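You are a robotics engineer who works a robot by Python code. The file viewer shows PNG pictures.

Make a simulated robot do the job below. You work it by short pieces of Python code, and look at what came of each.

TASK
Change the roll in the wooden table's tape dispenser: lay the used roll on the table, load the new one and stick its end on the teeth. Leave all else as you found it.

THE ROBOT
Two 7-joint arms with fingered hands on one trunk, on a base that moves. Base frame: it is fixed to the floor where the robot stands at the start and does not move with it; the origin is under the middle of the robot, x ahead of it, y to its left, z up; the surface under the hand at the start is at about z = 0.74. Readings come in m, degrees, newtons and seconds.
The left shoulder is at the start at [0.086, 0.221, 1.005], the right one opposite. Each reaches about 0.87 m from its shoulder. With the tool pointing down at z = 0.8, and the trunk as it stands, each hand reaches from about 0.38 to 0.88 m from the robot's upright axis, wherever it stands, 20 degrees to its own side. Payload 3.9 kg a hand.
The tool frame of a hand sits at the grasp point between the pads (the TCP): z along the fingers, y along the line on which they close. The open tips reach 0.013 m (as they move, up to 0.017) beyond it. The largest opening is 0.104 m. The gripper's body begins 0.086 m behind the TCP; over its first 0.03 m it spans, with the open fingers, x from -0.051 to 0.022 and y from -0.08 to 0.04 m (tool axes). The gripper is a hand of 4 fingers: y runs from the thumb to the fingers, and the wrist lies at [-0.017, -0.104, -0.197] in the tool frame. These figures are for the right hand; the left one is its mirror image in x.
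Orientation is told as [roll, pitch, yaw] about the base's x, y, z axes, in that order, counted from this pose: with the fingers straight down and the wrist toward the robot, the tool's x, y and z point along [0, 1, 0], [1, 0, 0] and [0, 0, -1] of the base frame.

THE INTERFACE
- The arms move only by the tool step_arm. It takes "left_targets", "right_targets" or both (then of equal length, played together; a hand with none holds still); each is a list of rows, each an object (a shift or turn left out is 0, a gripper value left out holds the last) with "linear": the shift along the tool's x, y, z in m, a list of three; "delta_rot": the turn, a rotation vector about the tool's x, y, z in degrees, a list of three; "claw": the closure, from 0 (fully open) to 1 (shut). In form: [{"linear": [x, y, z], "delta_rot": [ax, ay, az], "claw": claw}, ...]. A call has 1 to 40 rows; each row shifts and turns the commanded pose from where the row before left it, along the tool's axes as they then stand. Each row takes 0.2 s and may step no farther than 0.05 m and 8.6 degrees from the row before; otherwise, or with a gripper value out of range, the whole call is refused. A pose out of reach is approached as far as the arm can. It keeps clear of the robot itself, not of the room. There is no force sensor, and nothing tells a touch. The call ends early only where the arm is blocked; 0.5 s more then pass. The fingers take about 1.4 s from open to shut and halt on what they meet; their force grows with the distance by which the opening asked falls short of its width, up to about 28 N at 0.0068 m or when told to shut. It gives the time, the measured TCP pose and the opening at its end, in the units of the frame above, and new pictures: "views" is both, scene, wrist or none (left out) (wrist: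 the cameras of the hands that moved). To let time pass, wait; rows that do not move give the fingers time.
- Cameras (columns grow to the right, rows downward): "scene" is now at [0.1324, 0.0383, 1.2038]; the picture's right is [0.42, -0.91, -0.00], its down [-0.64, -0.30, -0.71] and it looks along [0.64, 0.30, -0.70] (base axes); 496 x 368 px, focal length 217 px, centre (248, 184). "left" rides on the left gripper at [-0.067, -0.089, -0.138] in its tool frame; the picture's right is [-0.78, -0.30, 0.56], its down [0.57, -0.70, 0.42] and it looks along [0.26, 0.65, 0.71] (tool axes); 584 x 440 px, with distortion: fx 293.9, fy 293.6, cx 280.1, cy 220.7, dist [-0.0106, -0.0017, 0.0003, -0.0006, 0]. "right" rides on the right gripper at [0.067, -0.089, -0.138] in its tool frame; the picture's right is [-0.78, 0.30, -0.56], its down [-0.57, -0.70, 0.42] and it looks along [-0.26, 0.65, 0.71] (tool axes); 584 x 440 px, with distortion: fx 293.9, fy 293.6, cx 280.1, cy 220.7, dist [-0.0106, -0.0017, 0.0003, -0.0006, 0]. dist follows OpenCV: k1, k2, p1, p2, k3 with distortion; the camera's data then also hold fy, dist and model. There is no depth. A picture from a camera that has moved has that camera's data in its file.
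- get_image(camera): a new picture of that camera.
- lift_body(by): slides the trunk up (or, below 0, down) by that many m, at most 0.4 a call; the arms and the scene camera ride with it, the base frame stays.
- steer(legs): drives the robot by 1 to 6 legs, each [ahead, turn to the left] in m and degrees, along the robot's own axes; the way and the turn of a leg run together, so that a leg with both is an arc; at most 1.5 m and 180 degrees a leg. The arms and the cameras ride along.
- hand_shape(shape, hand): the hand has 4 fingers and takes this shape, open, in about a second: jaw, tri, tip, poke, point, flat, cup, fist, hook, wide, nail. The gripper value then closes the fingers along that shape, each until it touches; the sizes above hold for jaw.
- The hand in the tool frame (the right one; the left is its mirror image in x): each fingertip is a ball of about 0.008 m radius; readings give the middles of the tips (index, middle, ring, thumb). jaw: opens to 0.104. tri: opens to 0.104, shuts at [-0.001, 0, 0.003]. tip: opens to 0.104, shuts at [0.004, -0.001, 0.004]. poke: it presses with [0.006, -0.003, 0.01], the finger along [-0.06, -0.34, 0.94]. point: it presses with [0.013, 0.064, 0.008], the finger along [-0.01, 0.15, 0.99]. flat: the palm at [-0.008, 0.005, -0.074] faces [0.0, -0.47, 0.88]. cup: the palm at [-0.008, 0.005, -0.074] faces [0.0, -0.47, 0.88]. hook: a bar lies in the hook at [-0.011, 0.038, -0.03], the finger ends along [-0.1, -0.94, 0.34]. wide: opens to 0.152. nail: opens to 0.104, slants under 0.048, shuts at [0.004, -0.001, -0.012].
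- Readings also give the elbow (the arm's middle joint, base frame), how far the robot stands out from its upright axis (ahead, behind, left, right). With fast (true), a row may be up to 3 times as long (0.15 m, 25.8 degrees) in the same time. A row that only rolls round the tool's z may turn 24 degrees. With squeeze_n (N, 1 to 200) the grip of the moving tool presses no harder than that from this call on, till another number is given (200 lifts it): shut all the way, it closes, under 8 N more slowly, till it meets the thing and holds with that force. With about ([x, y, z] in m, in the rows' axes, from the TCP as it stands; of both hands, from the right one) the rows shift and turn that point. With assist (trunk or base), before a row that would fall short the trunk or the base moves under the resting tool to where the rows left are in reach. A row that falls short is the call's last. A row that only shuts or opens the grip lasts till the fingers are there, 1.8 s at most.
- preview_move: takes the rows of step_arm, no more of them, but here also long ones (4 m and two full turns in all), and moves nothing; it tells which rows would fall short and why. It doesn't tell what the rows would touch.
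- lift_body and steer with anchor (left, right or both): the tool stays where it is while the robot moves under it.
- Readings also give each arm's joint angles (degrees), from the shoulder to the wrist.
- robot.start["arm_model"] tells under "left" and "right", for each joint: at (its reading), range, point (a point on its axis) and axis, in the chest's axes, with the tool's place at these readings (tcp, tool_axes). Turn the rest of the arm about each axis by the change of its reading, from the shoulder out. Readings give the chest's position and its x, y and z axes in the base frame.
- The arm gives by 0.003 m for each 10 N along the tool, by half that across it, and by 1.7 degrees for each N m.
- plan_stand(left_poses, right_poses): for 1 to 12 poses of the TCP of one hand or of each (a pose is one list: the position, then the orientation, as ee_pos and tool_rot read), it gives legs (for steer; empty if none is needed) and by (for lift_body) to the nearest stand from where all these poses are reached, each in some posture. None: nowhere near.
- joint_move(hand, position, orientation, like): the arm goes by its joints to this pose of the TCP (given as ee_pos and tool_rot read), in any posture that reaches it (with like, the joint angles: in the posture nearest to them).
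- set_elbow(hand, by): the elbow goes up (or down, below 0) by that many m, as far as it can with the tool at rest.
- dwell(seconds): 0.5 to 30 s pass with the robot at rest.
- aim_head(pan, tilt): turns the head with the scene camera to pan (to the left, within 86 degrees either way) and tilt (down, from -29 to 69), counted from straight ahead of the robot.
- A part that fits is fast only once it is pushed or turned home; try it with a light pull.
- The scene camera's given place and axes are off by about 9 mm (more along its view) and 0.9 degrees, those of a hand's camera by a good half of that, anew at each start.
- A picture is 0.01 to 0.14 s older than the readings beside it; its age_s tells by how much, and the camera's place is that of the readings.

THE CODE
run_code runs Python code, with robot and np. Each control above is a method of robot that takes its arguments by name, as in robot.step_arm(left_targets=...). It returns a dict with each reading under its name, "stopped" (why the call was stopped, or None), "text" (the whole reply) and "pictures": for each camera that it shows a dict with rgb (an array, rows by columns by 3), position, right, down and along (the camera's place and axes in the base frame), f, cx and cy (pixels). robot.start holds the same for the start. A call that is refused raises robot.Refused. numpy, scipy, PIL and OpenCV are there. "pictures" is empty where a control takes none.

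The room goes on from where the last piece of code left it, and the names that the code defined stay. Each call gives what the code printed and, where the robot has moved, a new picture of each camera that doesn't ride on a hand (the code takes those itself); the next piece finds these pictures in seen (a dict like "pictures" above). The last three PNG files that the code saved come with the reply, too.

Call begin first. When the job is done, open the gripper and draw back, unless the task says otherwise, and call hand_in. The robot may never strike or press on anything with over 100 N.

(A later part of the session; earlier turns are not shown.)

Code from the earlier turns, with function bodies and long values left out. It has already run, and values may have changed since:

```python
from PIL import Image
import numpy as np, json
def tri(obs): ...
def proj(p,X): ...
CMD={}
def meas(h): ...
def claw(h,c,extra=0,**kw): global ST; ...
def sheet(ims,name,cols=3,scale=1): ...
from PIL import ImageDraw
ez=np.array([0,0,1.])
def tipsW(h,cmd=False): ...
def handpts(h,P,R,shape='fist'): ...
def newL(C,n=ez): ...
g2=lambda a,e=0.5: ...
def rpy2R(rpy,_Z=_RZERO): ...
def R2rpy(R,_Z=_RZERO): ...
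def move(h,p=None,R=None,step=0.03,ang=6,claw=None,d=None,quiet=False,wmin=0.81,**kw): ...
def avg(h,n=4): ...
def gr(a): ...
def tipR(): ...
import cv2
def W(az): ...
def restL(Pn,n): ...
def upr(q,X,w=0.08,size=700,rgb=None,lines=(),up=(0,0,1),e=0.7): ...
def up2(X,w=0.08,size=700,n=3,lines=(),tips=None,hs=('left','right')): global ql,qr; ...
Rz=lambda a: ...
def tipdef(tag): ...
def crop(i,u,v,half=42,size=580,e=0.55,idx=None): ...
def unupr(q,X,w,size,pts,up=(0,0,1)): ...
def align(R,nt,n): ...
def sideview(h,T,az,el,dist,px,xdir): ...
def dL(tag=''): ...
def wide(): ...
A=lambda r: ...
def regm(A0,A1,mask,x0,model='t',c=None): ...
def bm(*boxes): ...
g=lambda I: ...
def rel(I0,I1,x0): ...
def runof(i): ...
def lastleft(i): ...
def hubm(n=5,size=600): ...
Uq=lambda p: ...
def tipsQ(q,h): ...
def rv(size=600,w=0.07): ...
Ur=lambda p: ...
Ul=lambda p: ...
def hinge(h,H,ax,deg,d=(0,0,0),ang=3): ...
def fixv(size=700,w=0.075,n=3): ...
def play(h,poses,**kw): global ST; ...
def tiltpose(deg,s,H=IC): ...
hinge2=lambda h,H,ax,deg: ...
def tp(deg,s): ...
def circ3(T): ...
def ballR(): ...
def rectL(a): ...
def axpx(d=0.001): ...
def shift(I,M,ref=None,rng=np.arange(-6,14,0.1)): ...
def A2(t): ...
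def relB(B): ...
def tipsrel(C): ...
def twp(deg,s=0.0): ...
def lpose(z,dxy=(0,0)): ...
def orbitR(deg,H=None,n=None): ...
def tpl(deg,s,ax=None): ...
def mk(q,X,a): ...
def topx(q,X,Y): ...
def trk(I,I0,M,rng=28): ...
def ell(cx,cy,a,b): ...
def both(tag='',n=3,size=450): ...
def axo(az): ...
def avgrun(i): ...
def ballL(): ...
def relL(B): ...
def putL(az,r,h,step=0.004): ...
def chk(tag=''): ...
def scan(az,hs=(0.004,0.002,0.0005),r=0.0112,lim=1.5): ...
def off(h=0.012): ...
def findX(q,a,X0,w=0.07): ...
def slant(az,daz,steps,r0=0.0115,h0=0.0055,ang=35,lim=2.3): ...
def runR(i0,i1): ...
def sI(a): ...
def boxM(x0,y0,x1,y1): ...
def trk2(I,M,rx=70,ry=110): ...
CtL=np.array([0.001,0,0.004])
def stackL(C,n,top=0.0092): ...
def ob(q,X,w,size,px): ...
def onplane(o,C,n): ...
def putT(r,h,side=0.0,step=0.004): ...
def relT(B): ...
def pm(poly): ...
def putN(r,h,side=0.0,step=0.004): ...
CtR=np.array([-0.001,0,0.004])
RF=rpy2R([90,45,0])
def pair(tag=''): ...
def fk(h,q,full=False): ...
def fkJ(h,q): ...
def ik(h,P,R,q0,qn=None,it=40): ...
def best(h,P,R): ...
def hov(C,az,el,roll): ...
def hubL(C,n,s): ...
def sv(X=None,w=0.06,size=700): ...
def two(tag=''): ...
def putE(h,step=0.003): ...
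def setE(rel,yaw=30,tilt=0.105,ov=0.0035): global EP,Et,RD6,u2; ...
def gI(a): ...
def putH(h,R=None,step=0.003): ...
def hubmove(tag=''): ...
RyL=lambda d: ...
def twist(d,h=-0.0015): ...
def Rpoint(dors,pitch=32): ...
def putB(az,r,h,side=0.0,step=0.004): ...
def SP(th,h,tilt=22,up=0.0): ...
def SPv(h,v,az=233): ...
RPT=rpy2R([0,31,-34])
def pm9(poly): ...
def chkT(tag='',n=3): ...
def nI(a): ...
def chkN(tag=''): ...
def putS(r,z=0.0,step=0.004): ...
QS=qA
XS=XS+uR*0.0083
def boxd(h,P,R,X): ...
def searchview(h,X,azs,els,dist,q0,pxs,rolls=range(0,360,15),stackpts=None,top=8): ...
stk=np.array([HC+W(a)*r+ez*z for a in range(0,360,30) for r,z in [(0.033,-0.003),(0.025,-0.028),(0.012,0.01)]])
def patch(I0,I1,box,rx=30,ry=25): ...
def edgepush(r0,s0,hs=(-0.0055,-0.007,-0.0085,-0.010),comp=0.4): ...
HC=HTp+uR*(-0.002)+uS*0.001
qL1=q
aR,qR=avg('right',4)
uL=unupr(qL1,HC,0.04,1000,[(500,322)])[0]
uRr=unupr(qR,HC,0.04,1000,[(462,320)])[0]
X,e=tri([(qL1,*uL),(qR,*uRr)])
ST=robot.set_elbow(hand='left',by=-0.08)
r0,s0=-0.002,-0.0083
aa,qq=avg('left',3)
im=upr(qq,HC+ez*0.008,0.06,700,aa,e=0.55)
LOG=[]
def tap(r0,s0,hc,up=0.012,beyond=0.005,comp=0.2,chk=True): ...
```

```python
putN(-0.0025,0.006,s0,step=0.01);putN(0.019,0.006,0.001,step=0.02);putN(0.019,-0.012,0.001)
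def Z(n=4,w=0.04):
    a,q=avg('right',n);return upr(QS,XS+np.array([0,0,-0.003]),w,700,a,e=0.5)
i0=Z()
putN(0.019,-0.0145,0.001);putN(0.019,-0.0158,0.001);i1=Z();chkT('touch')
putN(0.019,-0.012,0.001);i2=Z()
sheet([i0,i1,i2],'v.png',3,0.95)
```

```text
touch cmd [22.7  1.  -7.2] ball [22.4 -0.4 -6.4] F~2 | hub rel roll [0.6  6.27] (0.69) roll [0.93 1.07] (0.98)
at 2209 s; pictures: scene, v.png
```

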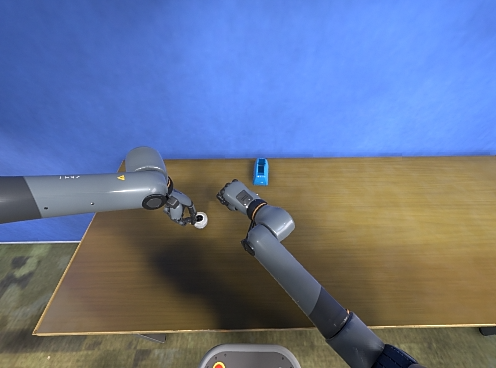

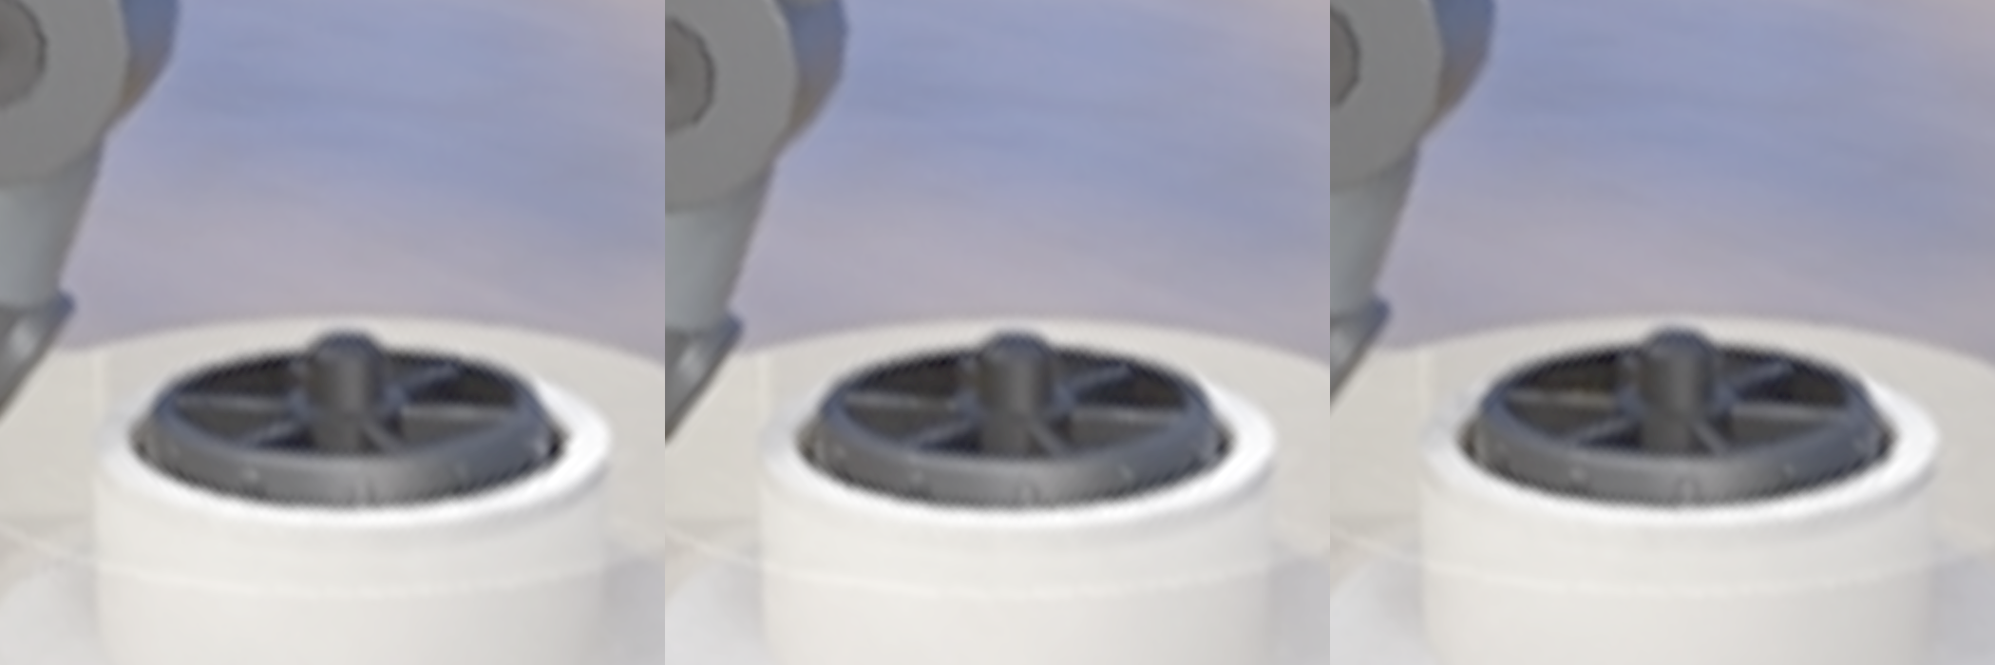

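```python
putN(0.019,0.0,0.001);putN(0.03,0.03,0.0,step=0.02)
print(RF if 'RF' in globals() else None, CtL,CtR)
move('left',d=[0.0,0.035,0.0],quiet=True)
NC=np.array([0.6356,0.1604,0.7605])
a,q=avg('left',4)
def topview(q,a,C,w=0.1,size=800,z=None,e=0.6):
    g=(np.arange(size)+0.5)/size*w-w/2
    G=np.array(C)[None,None,:]+g[None,:,None]*np.array([0,-1,0.])+g[:,None,None]*np.array([-1,0,0.])
    uv=proj(q,G.reshape(-1,3)).reshape(size,size,2).astype(np.float32)
    return g2(cv2.remap(a.astype(np.float32),uv[...,0],uv[...,1],cv2.INTER_CUBIC).clip(0,255).astype(np.uint8),e)
im=Image.fromarray(topview(q,a,NC+ez*0.00625));dr=ImageDraw.Draw(im)
for rr in (0.0242,0.01525): dr.ellipse([400-rr*8000,400-rr*8000,400+rr*8000,400+rr*8000],outline='red')
im.save('v.png');print(q['position'])
```

```text
[[ 0.7071  0.7071 -0.    ]
 [ 0.      0.      1.    ]
 [ 0.7071 -0.7071 -0.    ]] [0.001 0.    0.004] [-0.001  0.     0.004]
[0.5292 0.2047 1.0158]
at 2211 s; pictures: scene, v.png
```

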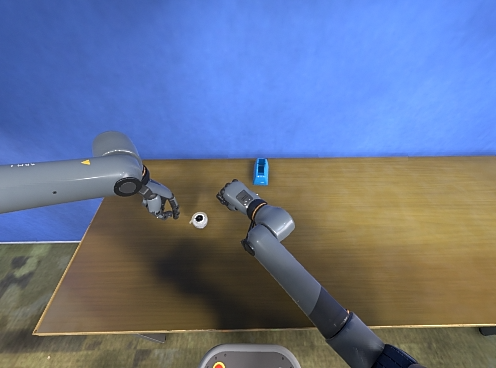

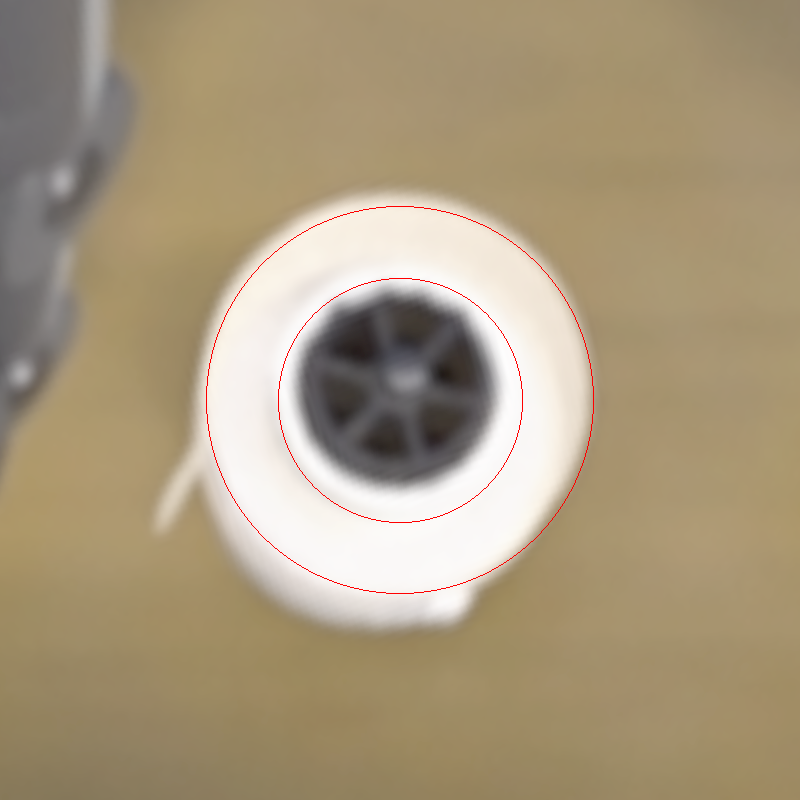

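```python
NC=np.array([0.6365,0.1606,0.7605])
RG=rpy2R([0,0,22]);PG=NC-RG@CtR
def handcloud(h,P,R,shape='jaw'):
    s=1 if h=='right' else -1
    B={'fist':([-0.051,-0.052,-0.129],[0.029,0.042,-0.01]),'jaw':([-0.051,-0.069,-0.129],[0.025,0.075,0.014])}[shape]
    pts=[[s*x,y,z] for x in np.linspace(B[0][0],B[1][0],3) for y in np.linspace(B[0][1],B[1][1],5) for z in np.linspace(B[0][2],B[1][2],5)]
    for c,r in(([0.067,-0.089,-0.138],0.03),([-0.017,-0.104,-0.197],0.05),([-0.017,-0.07,-0.15],0.045)):
        for d in np.vstack([np.eye(3),-np.eye(3)]): pts.append([s*(c[0]+d[0]*r),c[1]+d[1]*r,c[2]+d[2]*r])
    return P+np.array(pts)@R.T
from scipy.spatial.distance import cdist
cl=np.vstack([handcloud('right',PG+ez*z,RG) for z in(0,0.05)])
res=searchview('left',NC,[100,115,130,145],(15,22),0.16,[41,57,-69,100,20,-30,0],[(470,120),(470,220),(440,340)],rolls=range(0,360,15),stackpts=stk)
res=[(r,cdist(handcloud('left',r[5],r[6],'fist'),cl).min()) for r in res]
for r,c in sorted([x for x in res if x[0][0]>20],key=lambda x:-x[1])[:10]:
    print(r[1:5],'marg %.0f'%r[0],np.round(r[5],3),np.round(R2rpy(r[6])),np.round(r[7]),np.round(r[8],2),'low',handpts('left',r[5],r[6])[:,2].min().round(3),'clear %.3f'%c)
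```

```text
(145, 22, (470, 120), 345) marg 39 [0.69  0.269 0.79 ] [ 25. -34. -35.] [-12.  43. -20. 105. -34.  -8.  49.] [0.17 0.41 0.93] low 0.758 clear 0.015
(115, 22, (470, 220), 0) marg 56 [0.725 0.203 0.792] [  6. -45. -59.] [ 35.  68. -76.  88.  36.  37.  23.] [0.33 0.47 1.06] low 0.76 clear 0.012
(145, 22, (470, 220), 0) marg 39 [0.692 0.241 0.792] [  6. -45. -29.] [-12.  40. -20. 105.   2.   4.  26.] [0.17 0.4  0.92] low 0.76 clear 0.011
(100, 15, (470, 120), 225) marg 45 [0.56  0.15  0.858] [ 119.   33. -139.] [ 12.  68. -56.  93. -13.  70. -84.] [0.26 0.48 1.03] low 0.761 clear 0.010
(145, 22, (470, 120), 330) marg 37 [0.694 0.254 0.818] [ 42. -32. -50.] [-13.  40. -18. 107. -37.  -5.  35.] [0.16 0.4  0.92] low 0.78 clear 0.010
(100, 22, (470, 120), 330) marg 58 [0.744 0.186 0.818] [ 42. -32. -95.] [ 39.  68. -75.  86.  19.  39.   8.] [0.35 0.46 1.06] low 0.78 clear 0.010
(130, 22, (470, 120), 330) marg 39 [0.716 0.236 0.818] [ 42. -32. -65.] [ -3.  53. -28. 105.  -2.   5.  10.] [0.21 0.45 0.96] low 0.78 clear 0.010
(100, 15, (470, 120), 315) marg 58 [0.727 0.183 0.842] [  60.  -33. -110.] [ 33.  67. -70.  86.  20.  49.  -8.] [0.33 0.47 1.05] low 0.797 clear 0.010
(130, 22, (470, 220), 0) marg 42 [0.711 0.224 0.792] [  6. -45. -44.] [  9.  64. -45. 102.  42.  18.   7.] [0.25 0.47 1.01] low 0.76 clear 0.009
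(130, 15, (470, 120), 270) marg 32 [0.648 0.164 0.884] [  94.   -3. -103.] [-14.  48. -26. 112. -11.  28. -46.] [0.16 0.43 0.95] low 0.842 clear 0.009
at 2211 s; pictures: none, as the robot has not moved
```

```python
res=searchview('left',NC,[100,115,130],(18,25),0.26,[41,57,-69,100,20,-30,0],[(440,150),(420,260),(380,340)],rolls=range(0,360,15),stackpts=stk)
res=[(r,cdist(handcloud('left',r[5],r[6],'fist'),cl).min()) for r in res]
cand=sorted([x for x in res if x[0][0]>25 and x[0][8][2]>0.98 and handpts('left',x[0][5],x[0][6])[:,2].min()>0.775],key=lambda x:-x[1])[:6]
for r,c in cand:
    print(r[1:5],'marg %.0f'%r[0],np.round(r[5],3),np.round(R2rpy(r[6])),np.round(r[7]),np.round(r[8],2),'low',handpts('left',r[5],r[6])[:,2].min().round(3),'clear %.3f'%c)
```

```text
(130, 25, (440, 150), 0) marg 32 [0.649 0.312 0.803] [  7. -30. -40.] [-10.  79. -29. 112.  27.   9.  26.] [0.19 0.51 1.08] low 0.782 clear 0.069
(130, 18, (440, 150), 345) marg 34 [0.65  0.308 0.816] [ 24. -38. -55.] [-15.  73. -25. 110.  25.  19.  10.] [0.18 0.5  1.05] low 0.782 clear 0.065
(130, 25, (440, 150), 345) marg 31 [0.655 0.302 0.828] [ 23. -31. -55.] [-13.  77. -24. 113.  18.  10.  20.] [0.18 0.5  1.07] low 0.8 clear 0.057
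(130, 18, (440, 150), 330) marg 32 [0.649 0.296 0.841] [ 41. -34. -70.] [-19.  69. -19. 112.  14.  20.   4.] [0.16 0.49 1.04] low 0.802 clear 0.055
(130, 18, (420, 260), 0) marg 38 [0.637 0.27  0.822] [  1. -50. -49.] [ 21.  86. -72. 106.  48.  47.  13.] [0.26 0.51 1.11] low 0.788 clear 0.051
(115, 18, (440, 150), 345) marg 48 [0.688 0.299 0.816] [ 24. -38. -70.] [ 29.  84. -73.  96.  34.  40.  12.] [0.28 0.5  1.11] low 0.782 clear 0.050
at 2211 s; pictures: none, as the robot has not moved
```

```python
r=cand[2][0];PWL,RWL=r[5],r[6]
move('left',[0.62,0.31,0.90],RPT,quiet=True)
ST=robot.hand_shape(shape='fist',hand='left')
move('left',PWL+ez*0.05,RWL,quiet=True);move('left',PWL,RWL,step=0.02)
move('right',d=[0,0,0.07],quiet=True)
move('right',[0.66,0.06,0.89],RG)
ST=robot.hand_shape(shape='tri',hand='right')
claw('right',0.34,extra=2)
move('right',PG+ez*0.05,RG)
ims=up2(NC+ez*0.02,0.14,800,2,newL(NC))
sheet(ims,'v.png',2)
```

```text
left pos [0.6554 0.3026 0.8272] rpy [ 22.6 -30.7 -54.3] gap 0.0 err mm [ 0.5  0.6 -0.9] deg 0.27 q [-14.2, 72.6, -21.7, 109.2, -0.7, 12.9, 35.6] elbow [0.1803, 0.4963, 1.0504] chest z 1.1478 
right pos [0.6606 0.062  0.8921] rpy [ 0.4  0.  21.8] gap 0.0 err mm [0.6 2.  2.1] deg 0.45 q [34.6, 12.0, -45.4, 109.3, 12.5, -90.7, 39.7] elbow [0.3888, -0.2425, 0.9237] chest z 1.1465 
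right gap 0.0693 tips [[0.0114, 0.0416, 0.0041], [-0.011, 0.0419, 0.0034], [-0.0304, -0.0066, -0.0535], [0.0003, -0.0428, 0.0021]] None
right pos [0.6367 0.1604 0.8169] rpy [ 0.4  0.  21.9] gap 0.0693 err mm [ 0.6 -1.1  2.4] deg 0.41 q [45.3, 9.5, -66.0, 94.4, 13.5, -79.1, 60.4] elbow [0.4237, -0.216, 0.9523] chest z 1.1475
at 2226 s; pictures: scene, v.png
```

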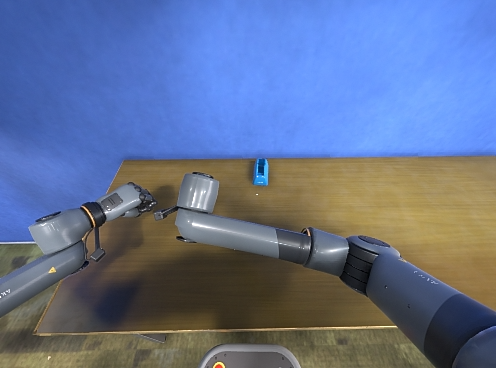

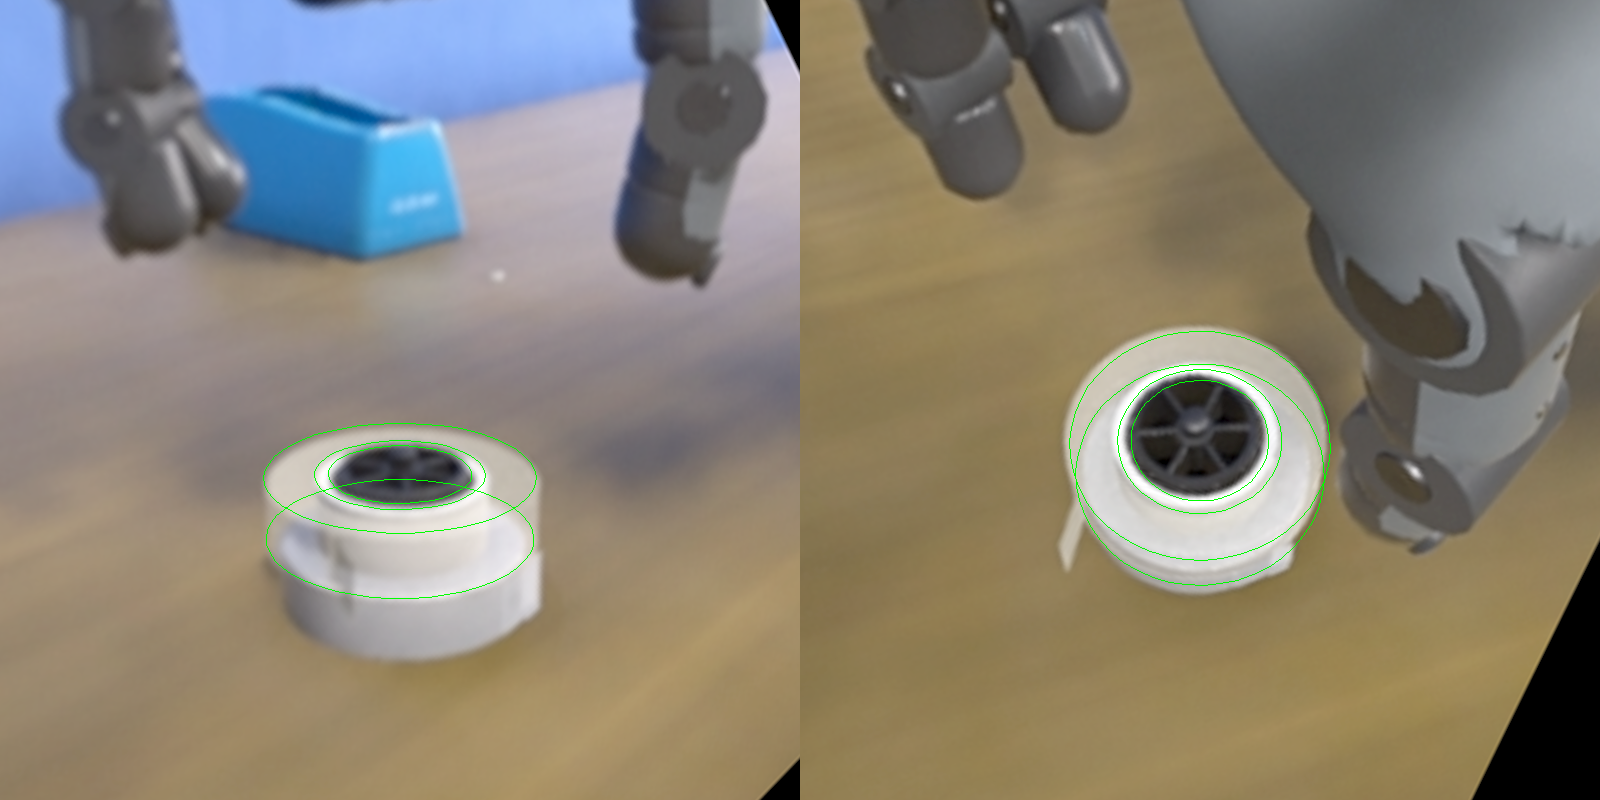

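```python
move('right',PG+ez*0.015,RG,step=0.015,quiet=True);move('right',PG,RG,step=0.005)
claw('right',0.44,extra=1)
print(np.round(tipsW('right')[[0,1,3]]-NC,4))
ims=up2(NC,0.11,900,2,newL(NC))
sheet(ims,'v.png',2)
```

```text
right pos [0.6362 0.1634 0.7644] rpy [ 0.4 -0.1 21.9] gap 0.0693 err mm [ 0.1  1.9 -0.1] deg 0.42 q [43.4, 9.0, -69.9, 88.6, 10.8, -72.4, 62.7] elbow [0.4167, -0.2142, 0.9418] chest z 1.1462 
right gap 0.0582 tips [[0.0102, 0.0372, 0.0037], [-0.0106, 0.0373, 0.0034], [-0.0304, -0.0066, -0.0535], [-0.0003, -0.0372, 0.0026]] None
[[ 0.0304  0.026   0.0004]
 [ 0.0383  0.0067  0.0006]
 [-0.0347 -0.0115  0.0013]]
at 2229 s; pictures: scene, v.png
```

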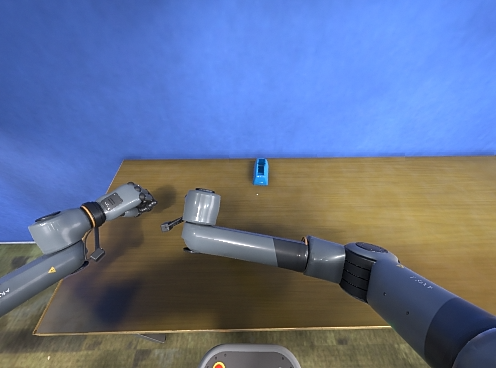

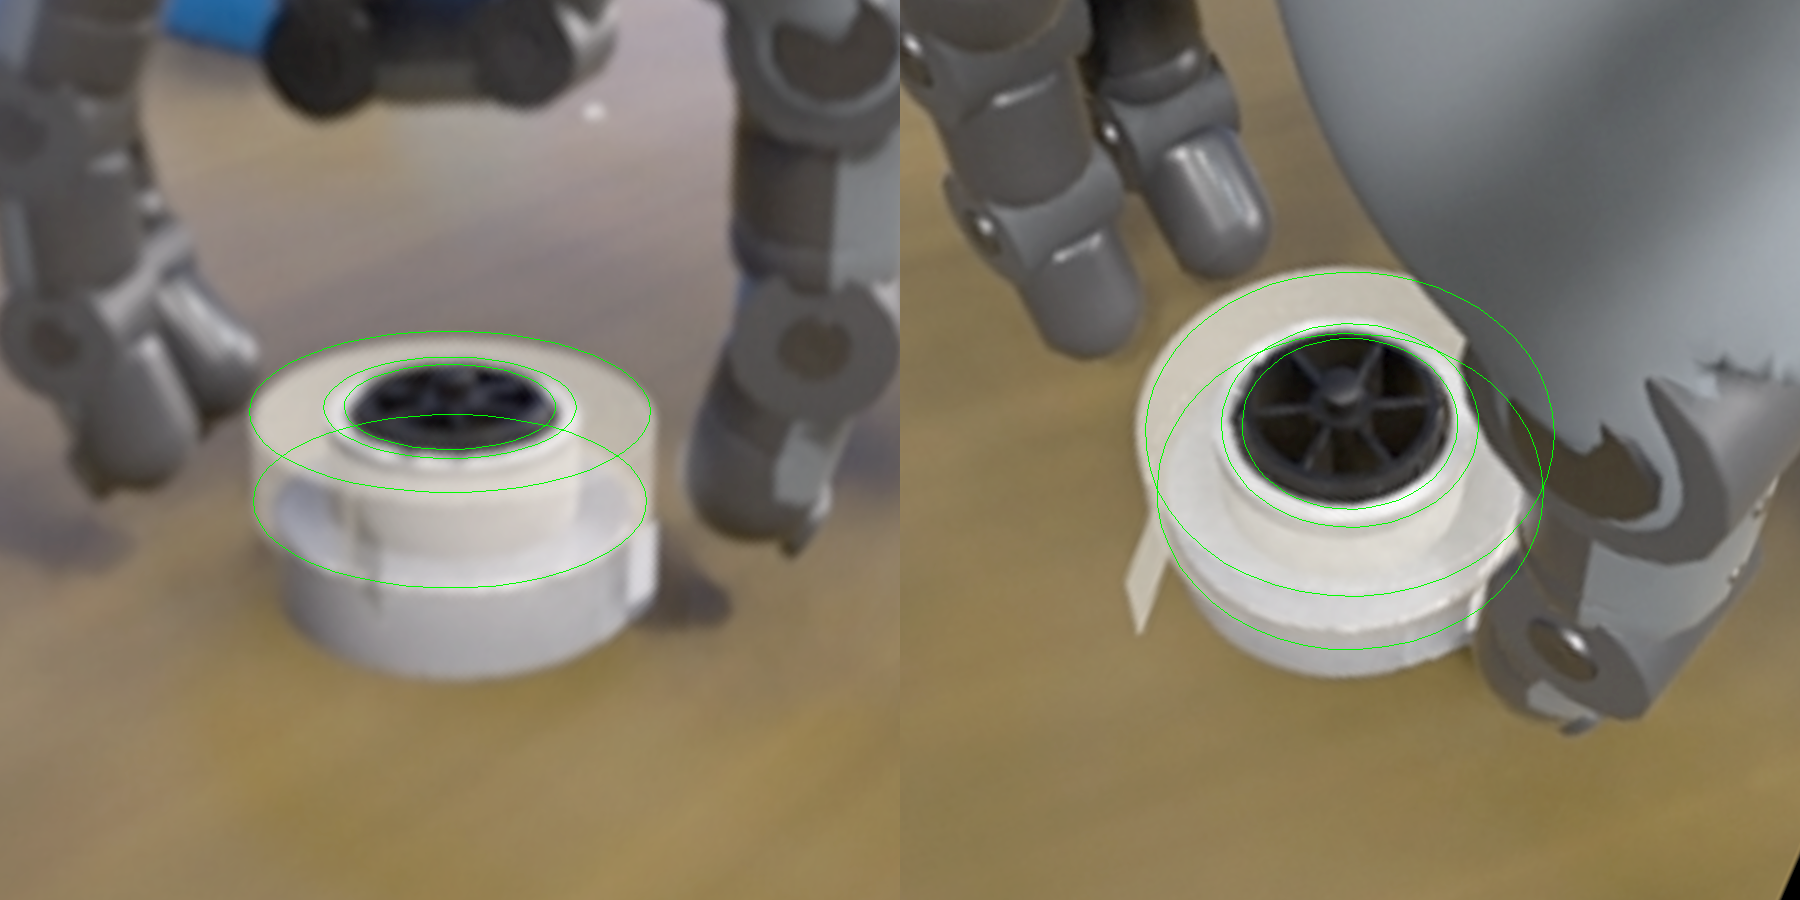

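```python
move('right',d=-W(22)*0.001+np.array([0,-0.001,0]),quiet=True)
claw('right',0.50,extra=1)
claw('right',1.0,extra=3,squeeze_n=14)
print(tipR())
ims=up2(NC,0.11,900,2,newL(NC))
sheet(ims,'v.png',2)
```

```text
right gap 0.0514 tips [[0.0098, 0.0329, 0.0045], [-0.0106, 0.0338, 0.0036], [-0.0304, -0.0066, -0.0535], [0.0011, -0.0356, 0.0032]] None
right gap 0.0409 tips [[0.0085, 0.0281, 0.0035], [-0.0109, 0.0296, 0.0044], [-0.0294, -0.0072, -0.0618], [-0.001, -0.0291, 0.003]] None
(array([-3.4,  0.7]), np.float64(29.9))
at 2232 s; pictures: scene, v.png
```

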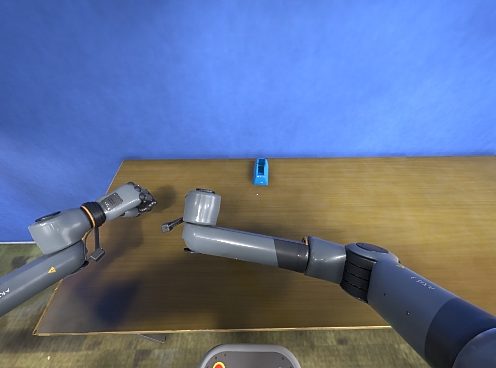

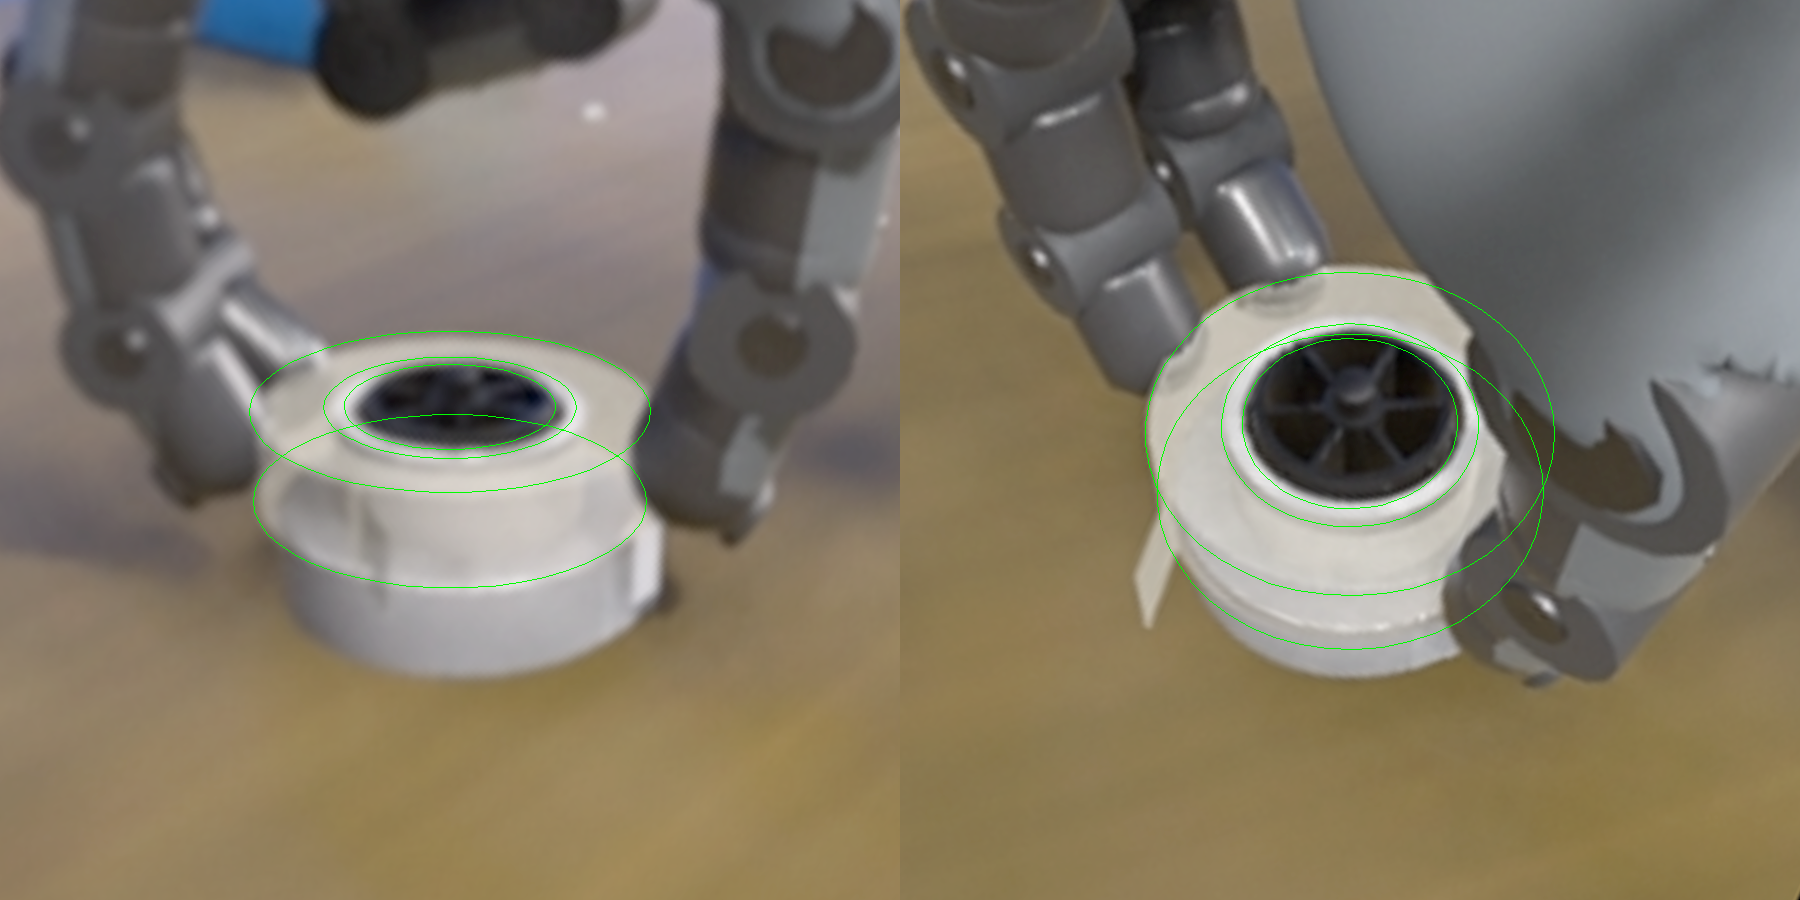

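```python
Pm,Rm=meas('right');CtN=Rm.T@(NC-Pm);print('Ct',CtN)
move('right',d=[0,0,0.006],step=0.002)
ims=up2(NC,0.11,900,2,newL(NC+ez*0.006))
sheet(ims,'v.png',2)
```

```text
Ct [-0.0021  0.0008  0.0059]
right pos [0.6361 0.1627 0.7712] rpy [ 0.4 -0.1 21.9] gap 0.0402 err mm [0.9 2.5 0.7] deg 0.42 q [43.4, 9.4, -69.4, 89.7, 11.0, -73.1, 62.4] elbow [0.4138, -0.2197, 0.9425] chest z 1.1462
at 2233 s; pictures: scene, v.png
```

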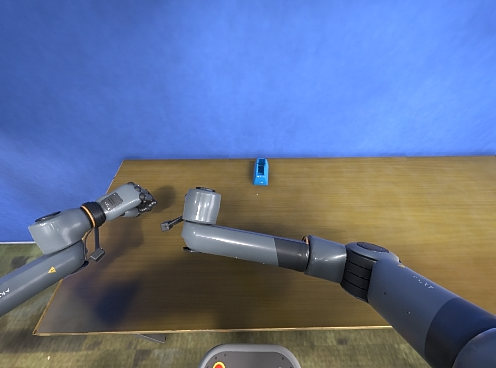

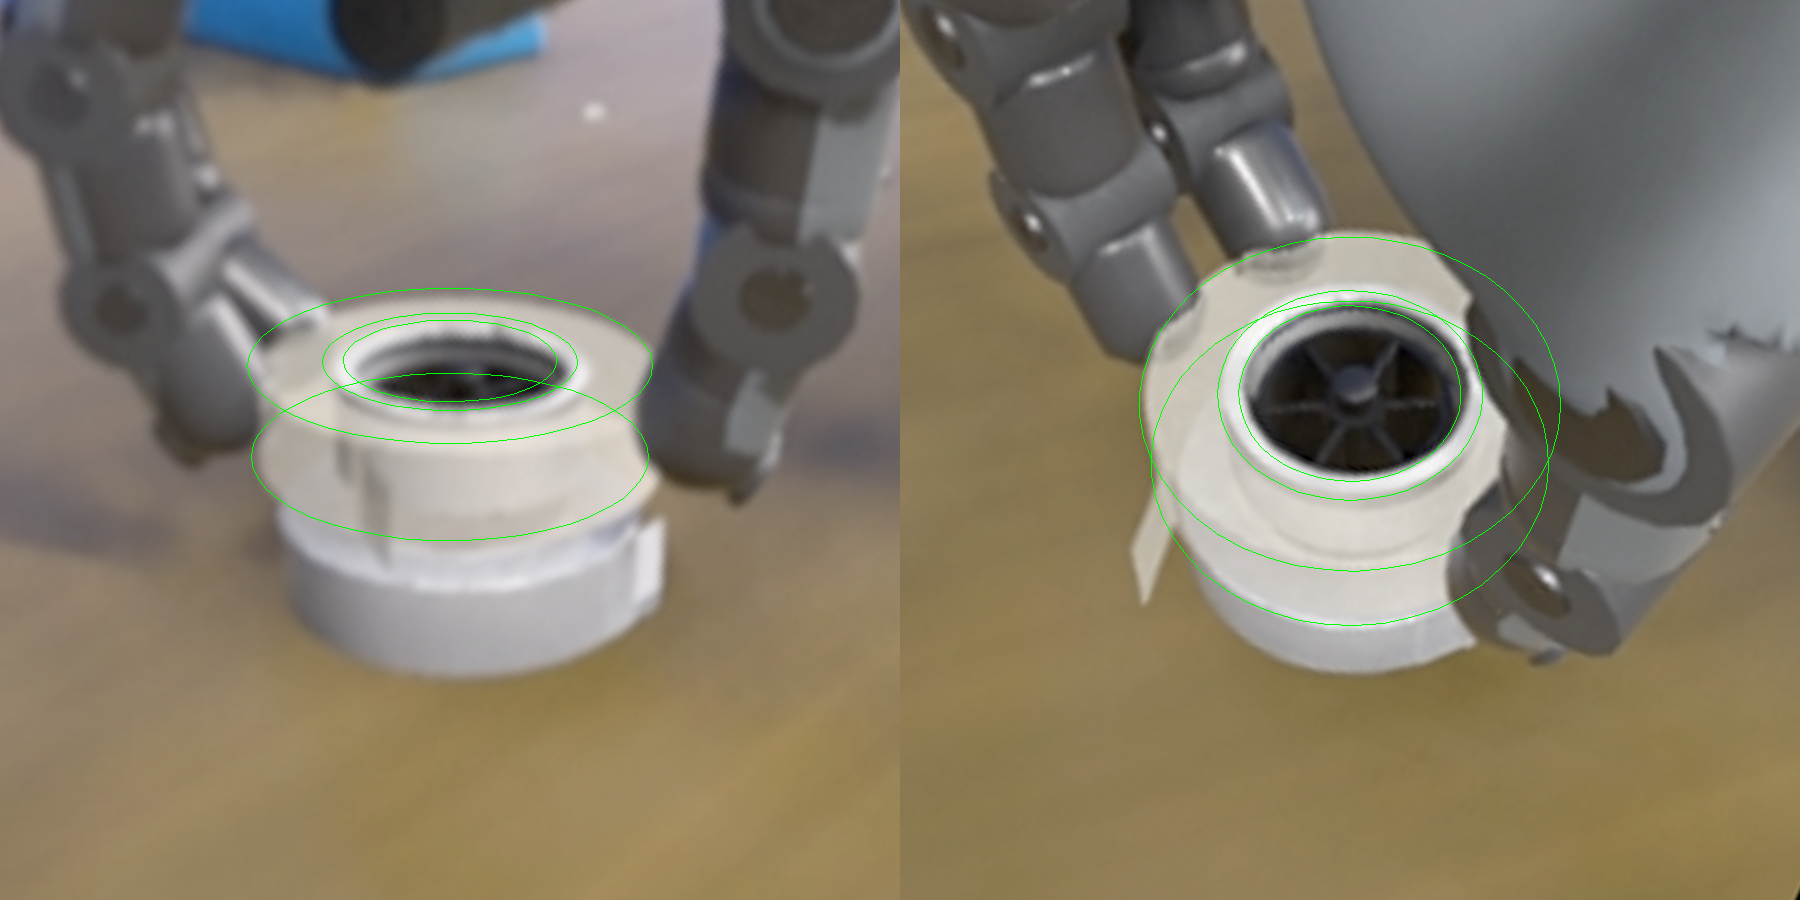

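```python
CtN=np.array([-0.0018,0.0006,0.005])
def twistR(deg):
    P,R=CMD['right'];C=P+R@CtN;R1=Rz(deg)@R;move('right',C-R1@CtN,R1,ang=3,quiet=True)
LOG=[]
def look(tag=''):
    ims=up2(NC,0.09,650,2,());LOG.extend(ims)
move('right',d=[0,0,0.006],step=0.002,quiet=True);look()
twistR(10);look()
move('right',d=[0,0,-0.006],step=0.0015,quiet=True);look()
sheet(LOG[0::2]+LOG[1::2],'v.png',3)
```

```text
at 2236 s; pictures: scene, v.png
```

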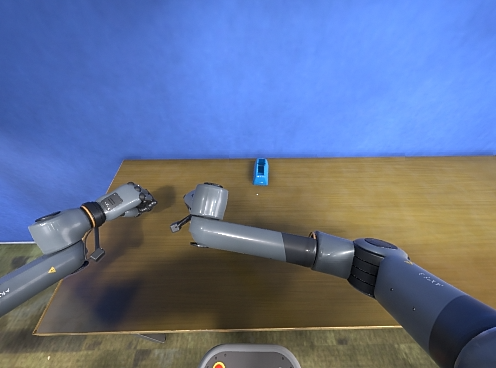

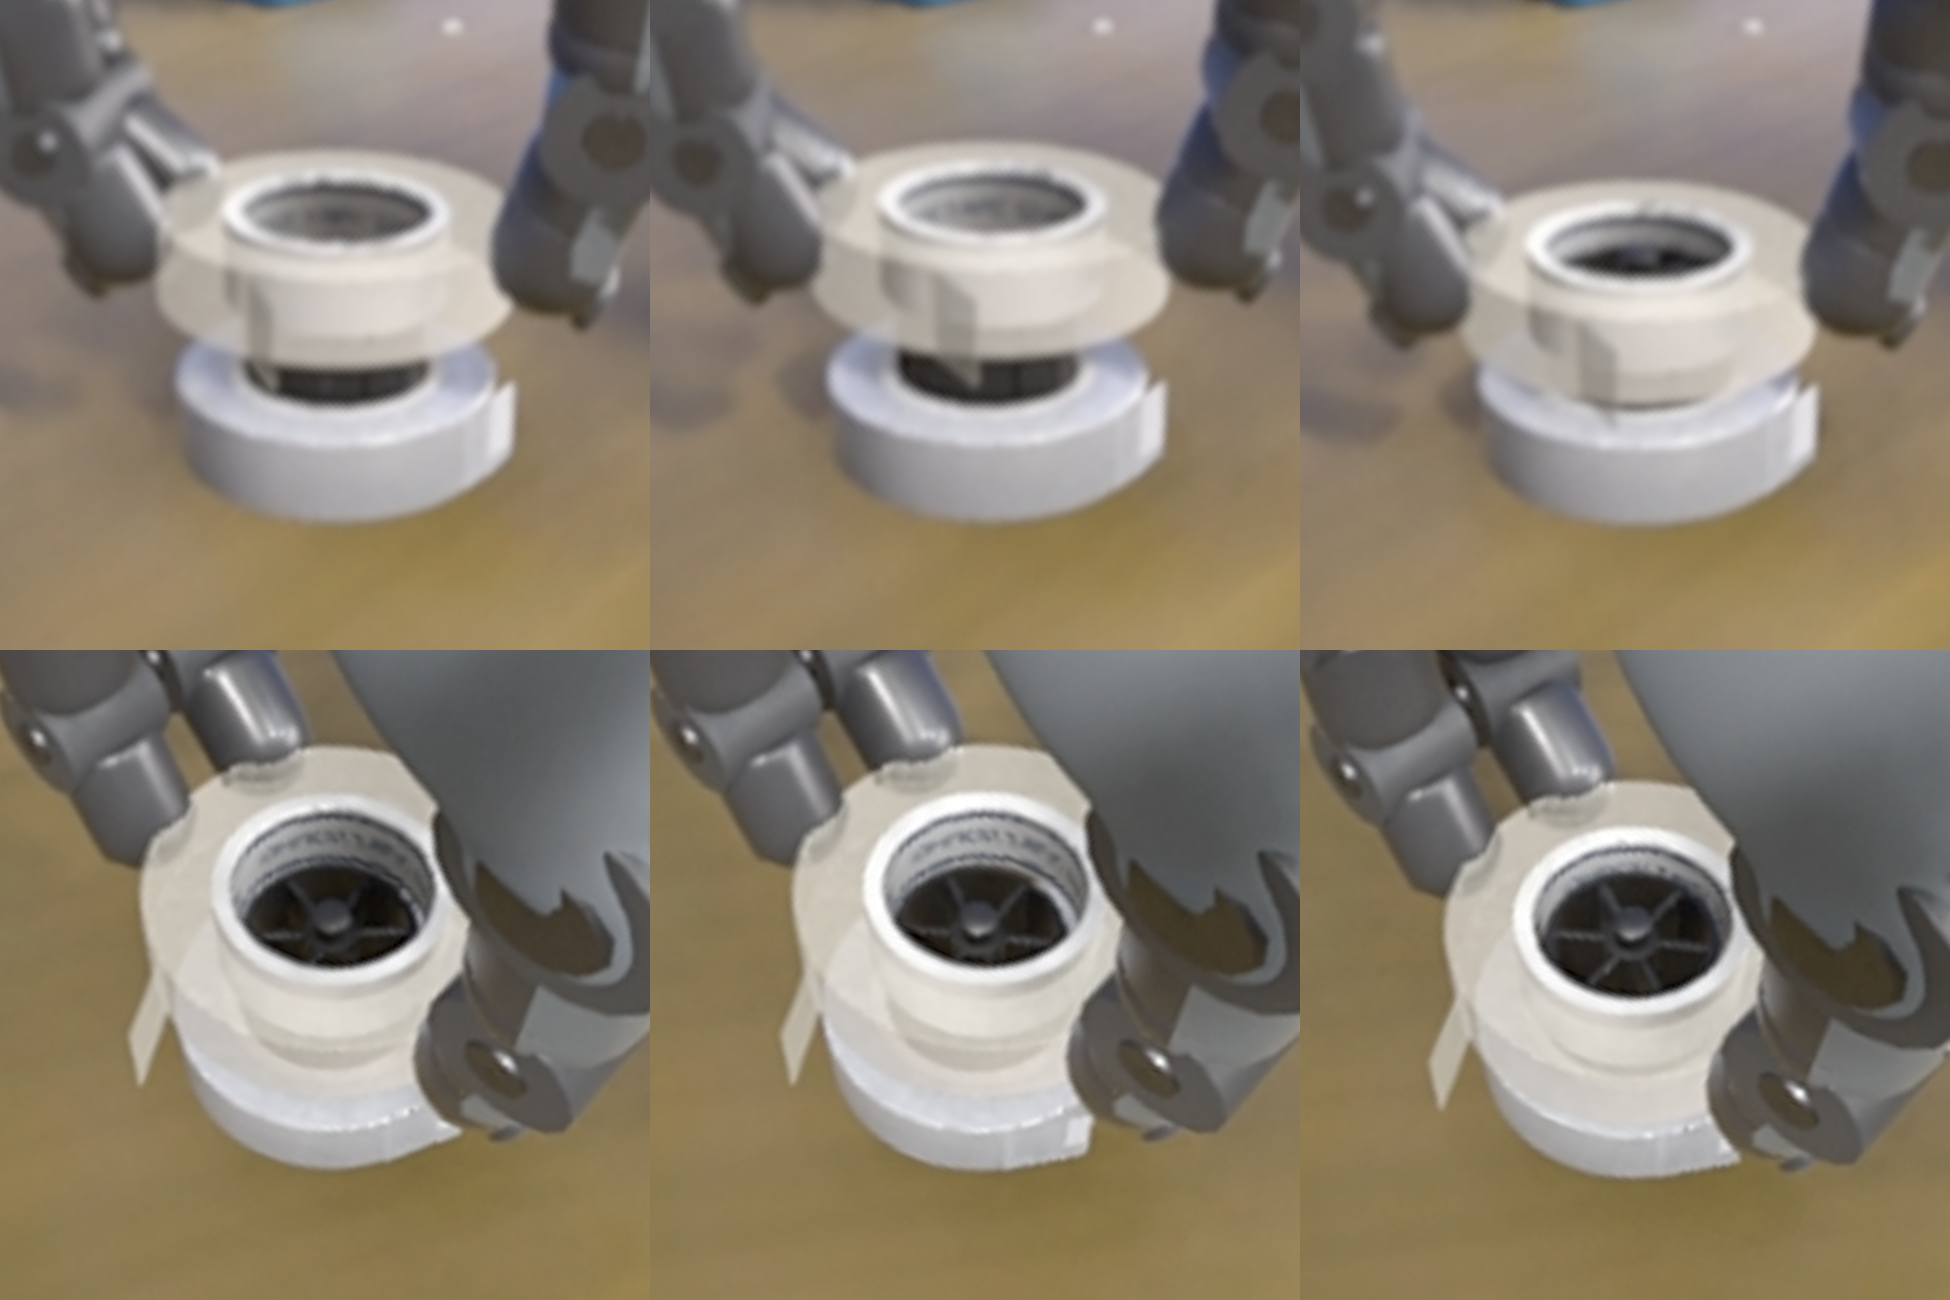

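```python
LOG=[]
move('right',d=[0,0,-0.0055],step=0.0015,quiet=True);look()
move('right',d=[0,0,0.0025],step=0.001,quiet=True);look()
move('right',d=[0,0,0.003],step=0.001,quiet=True);look()
sheet(LOG[0::2]+LOG[1::2],'v.png',3)
```

```text
at 2239 s; pictures: scene, v.png
```

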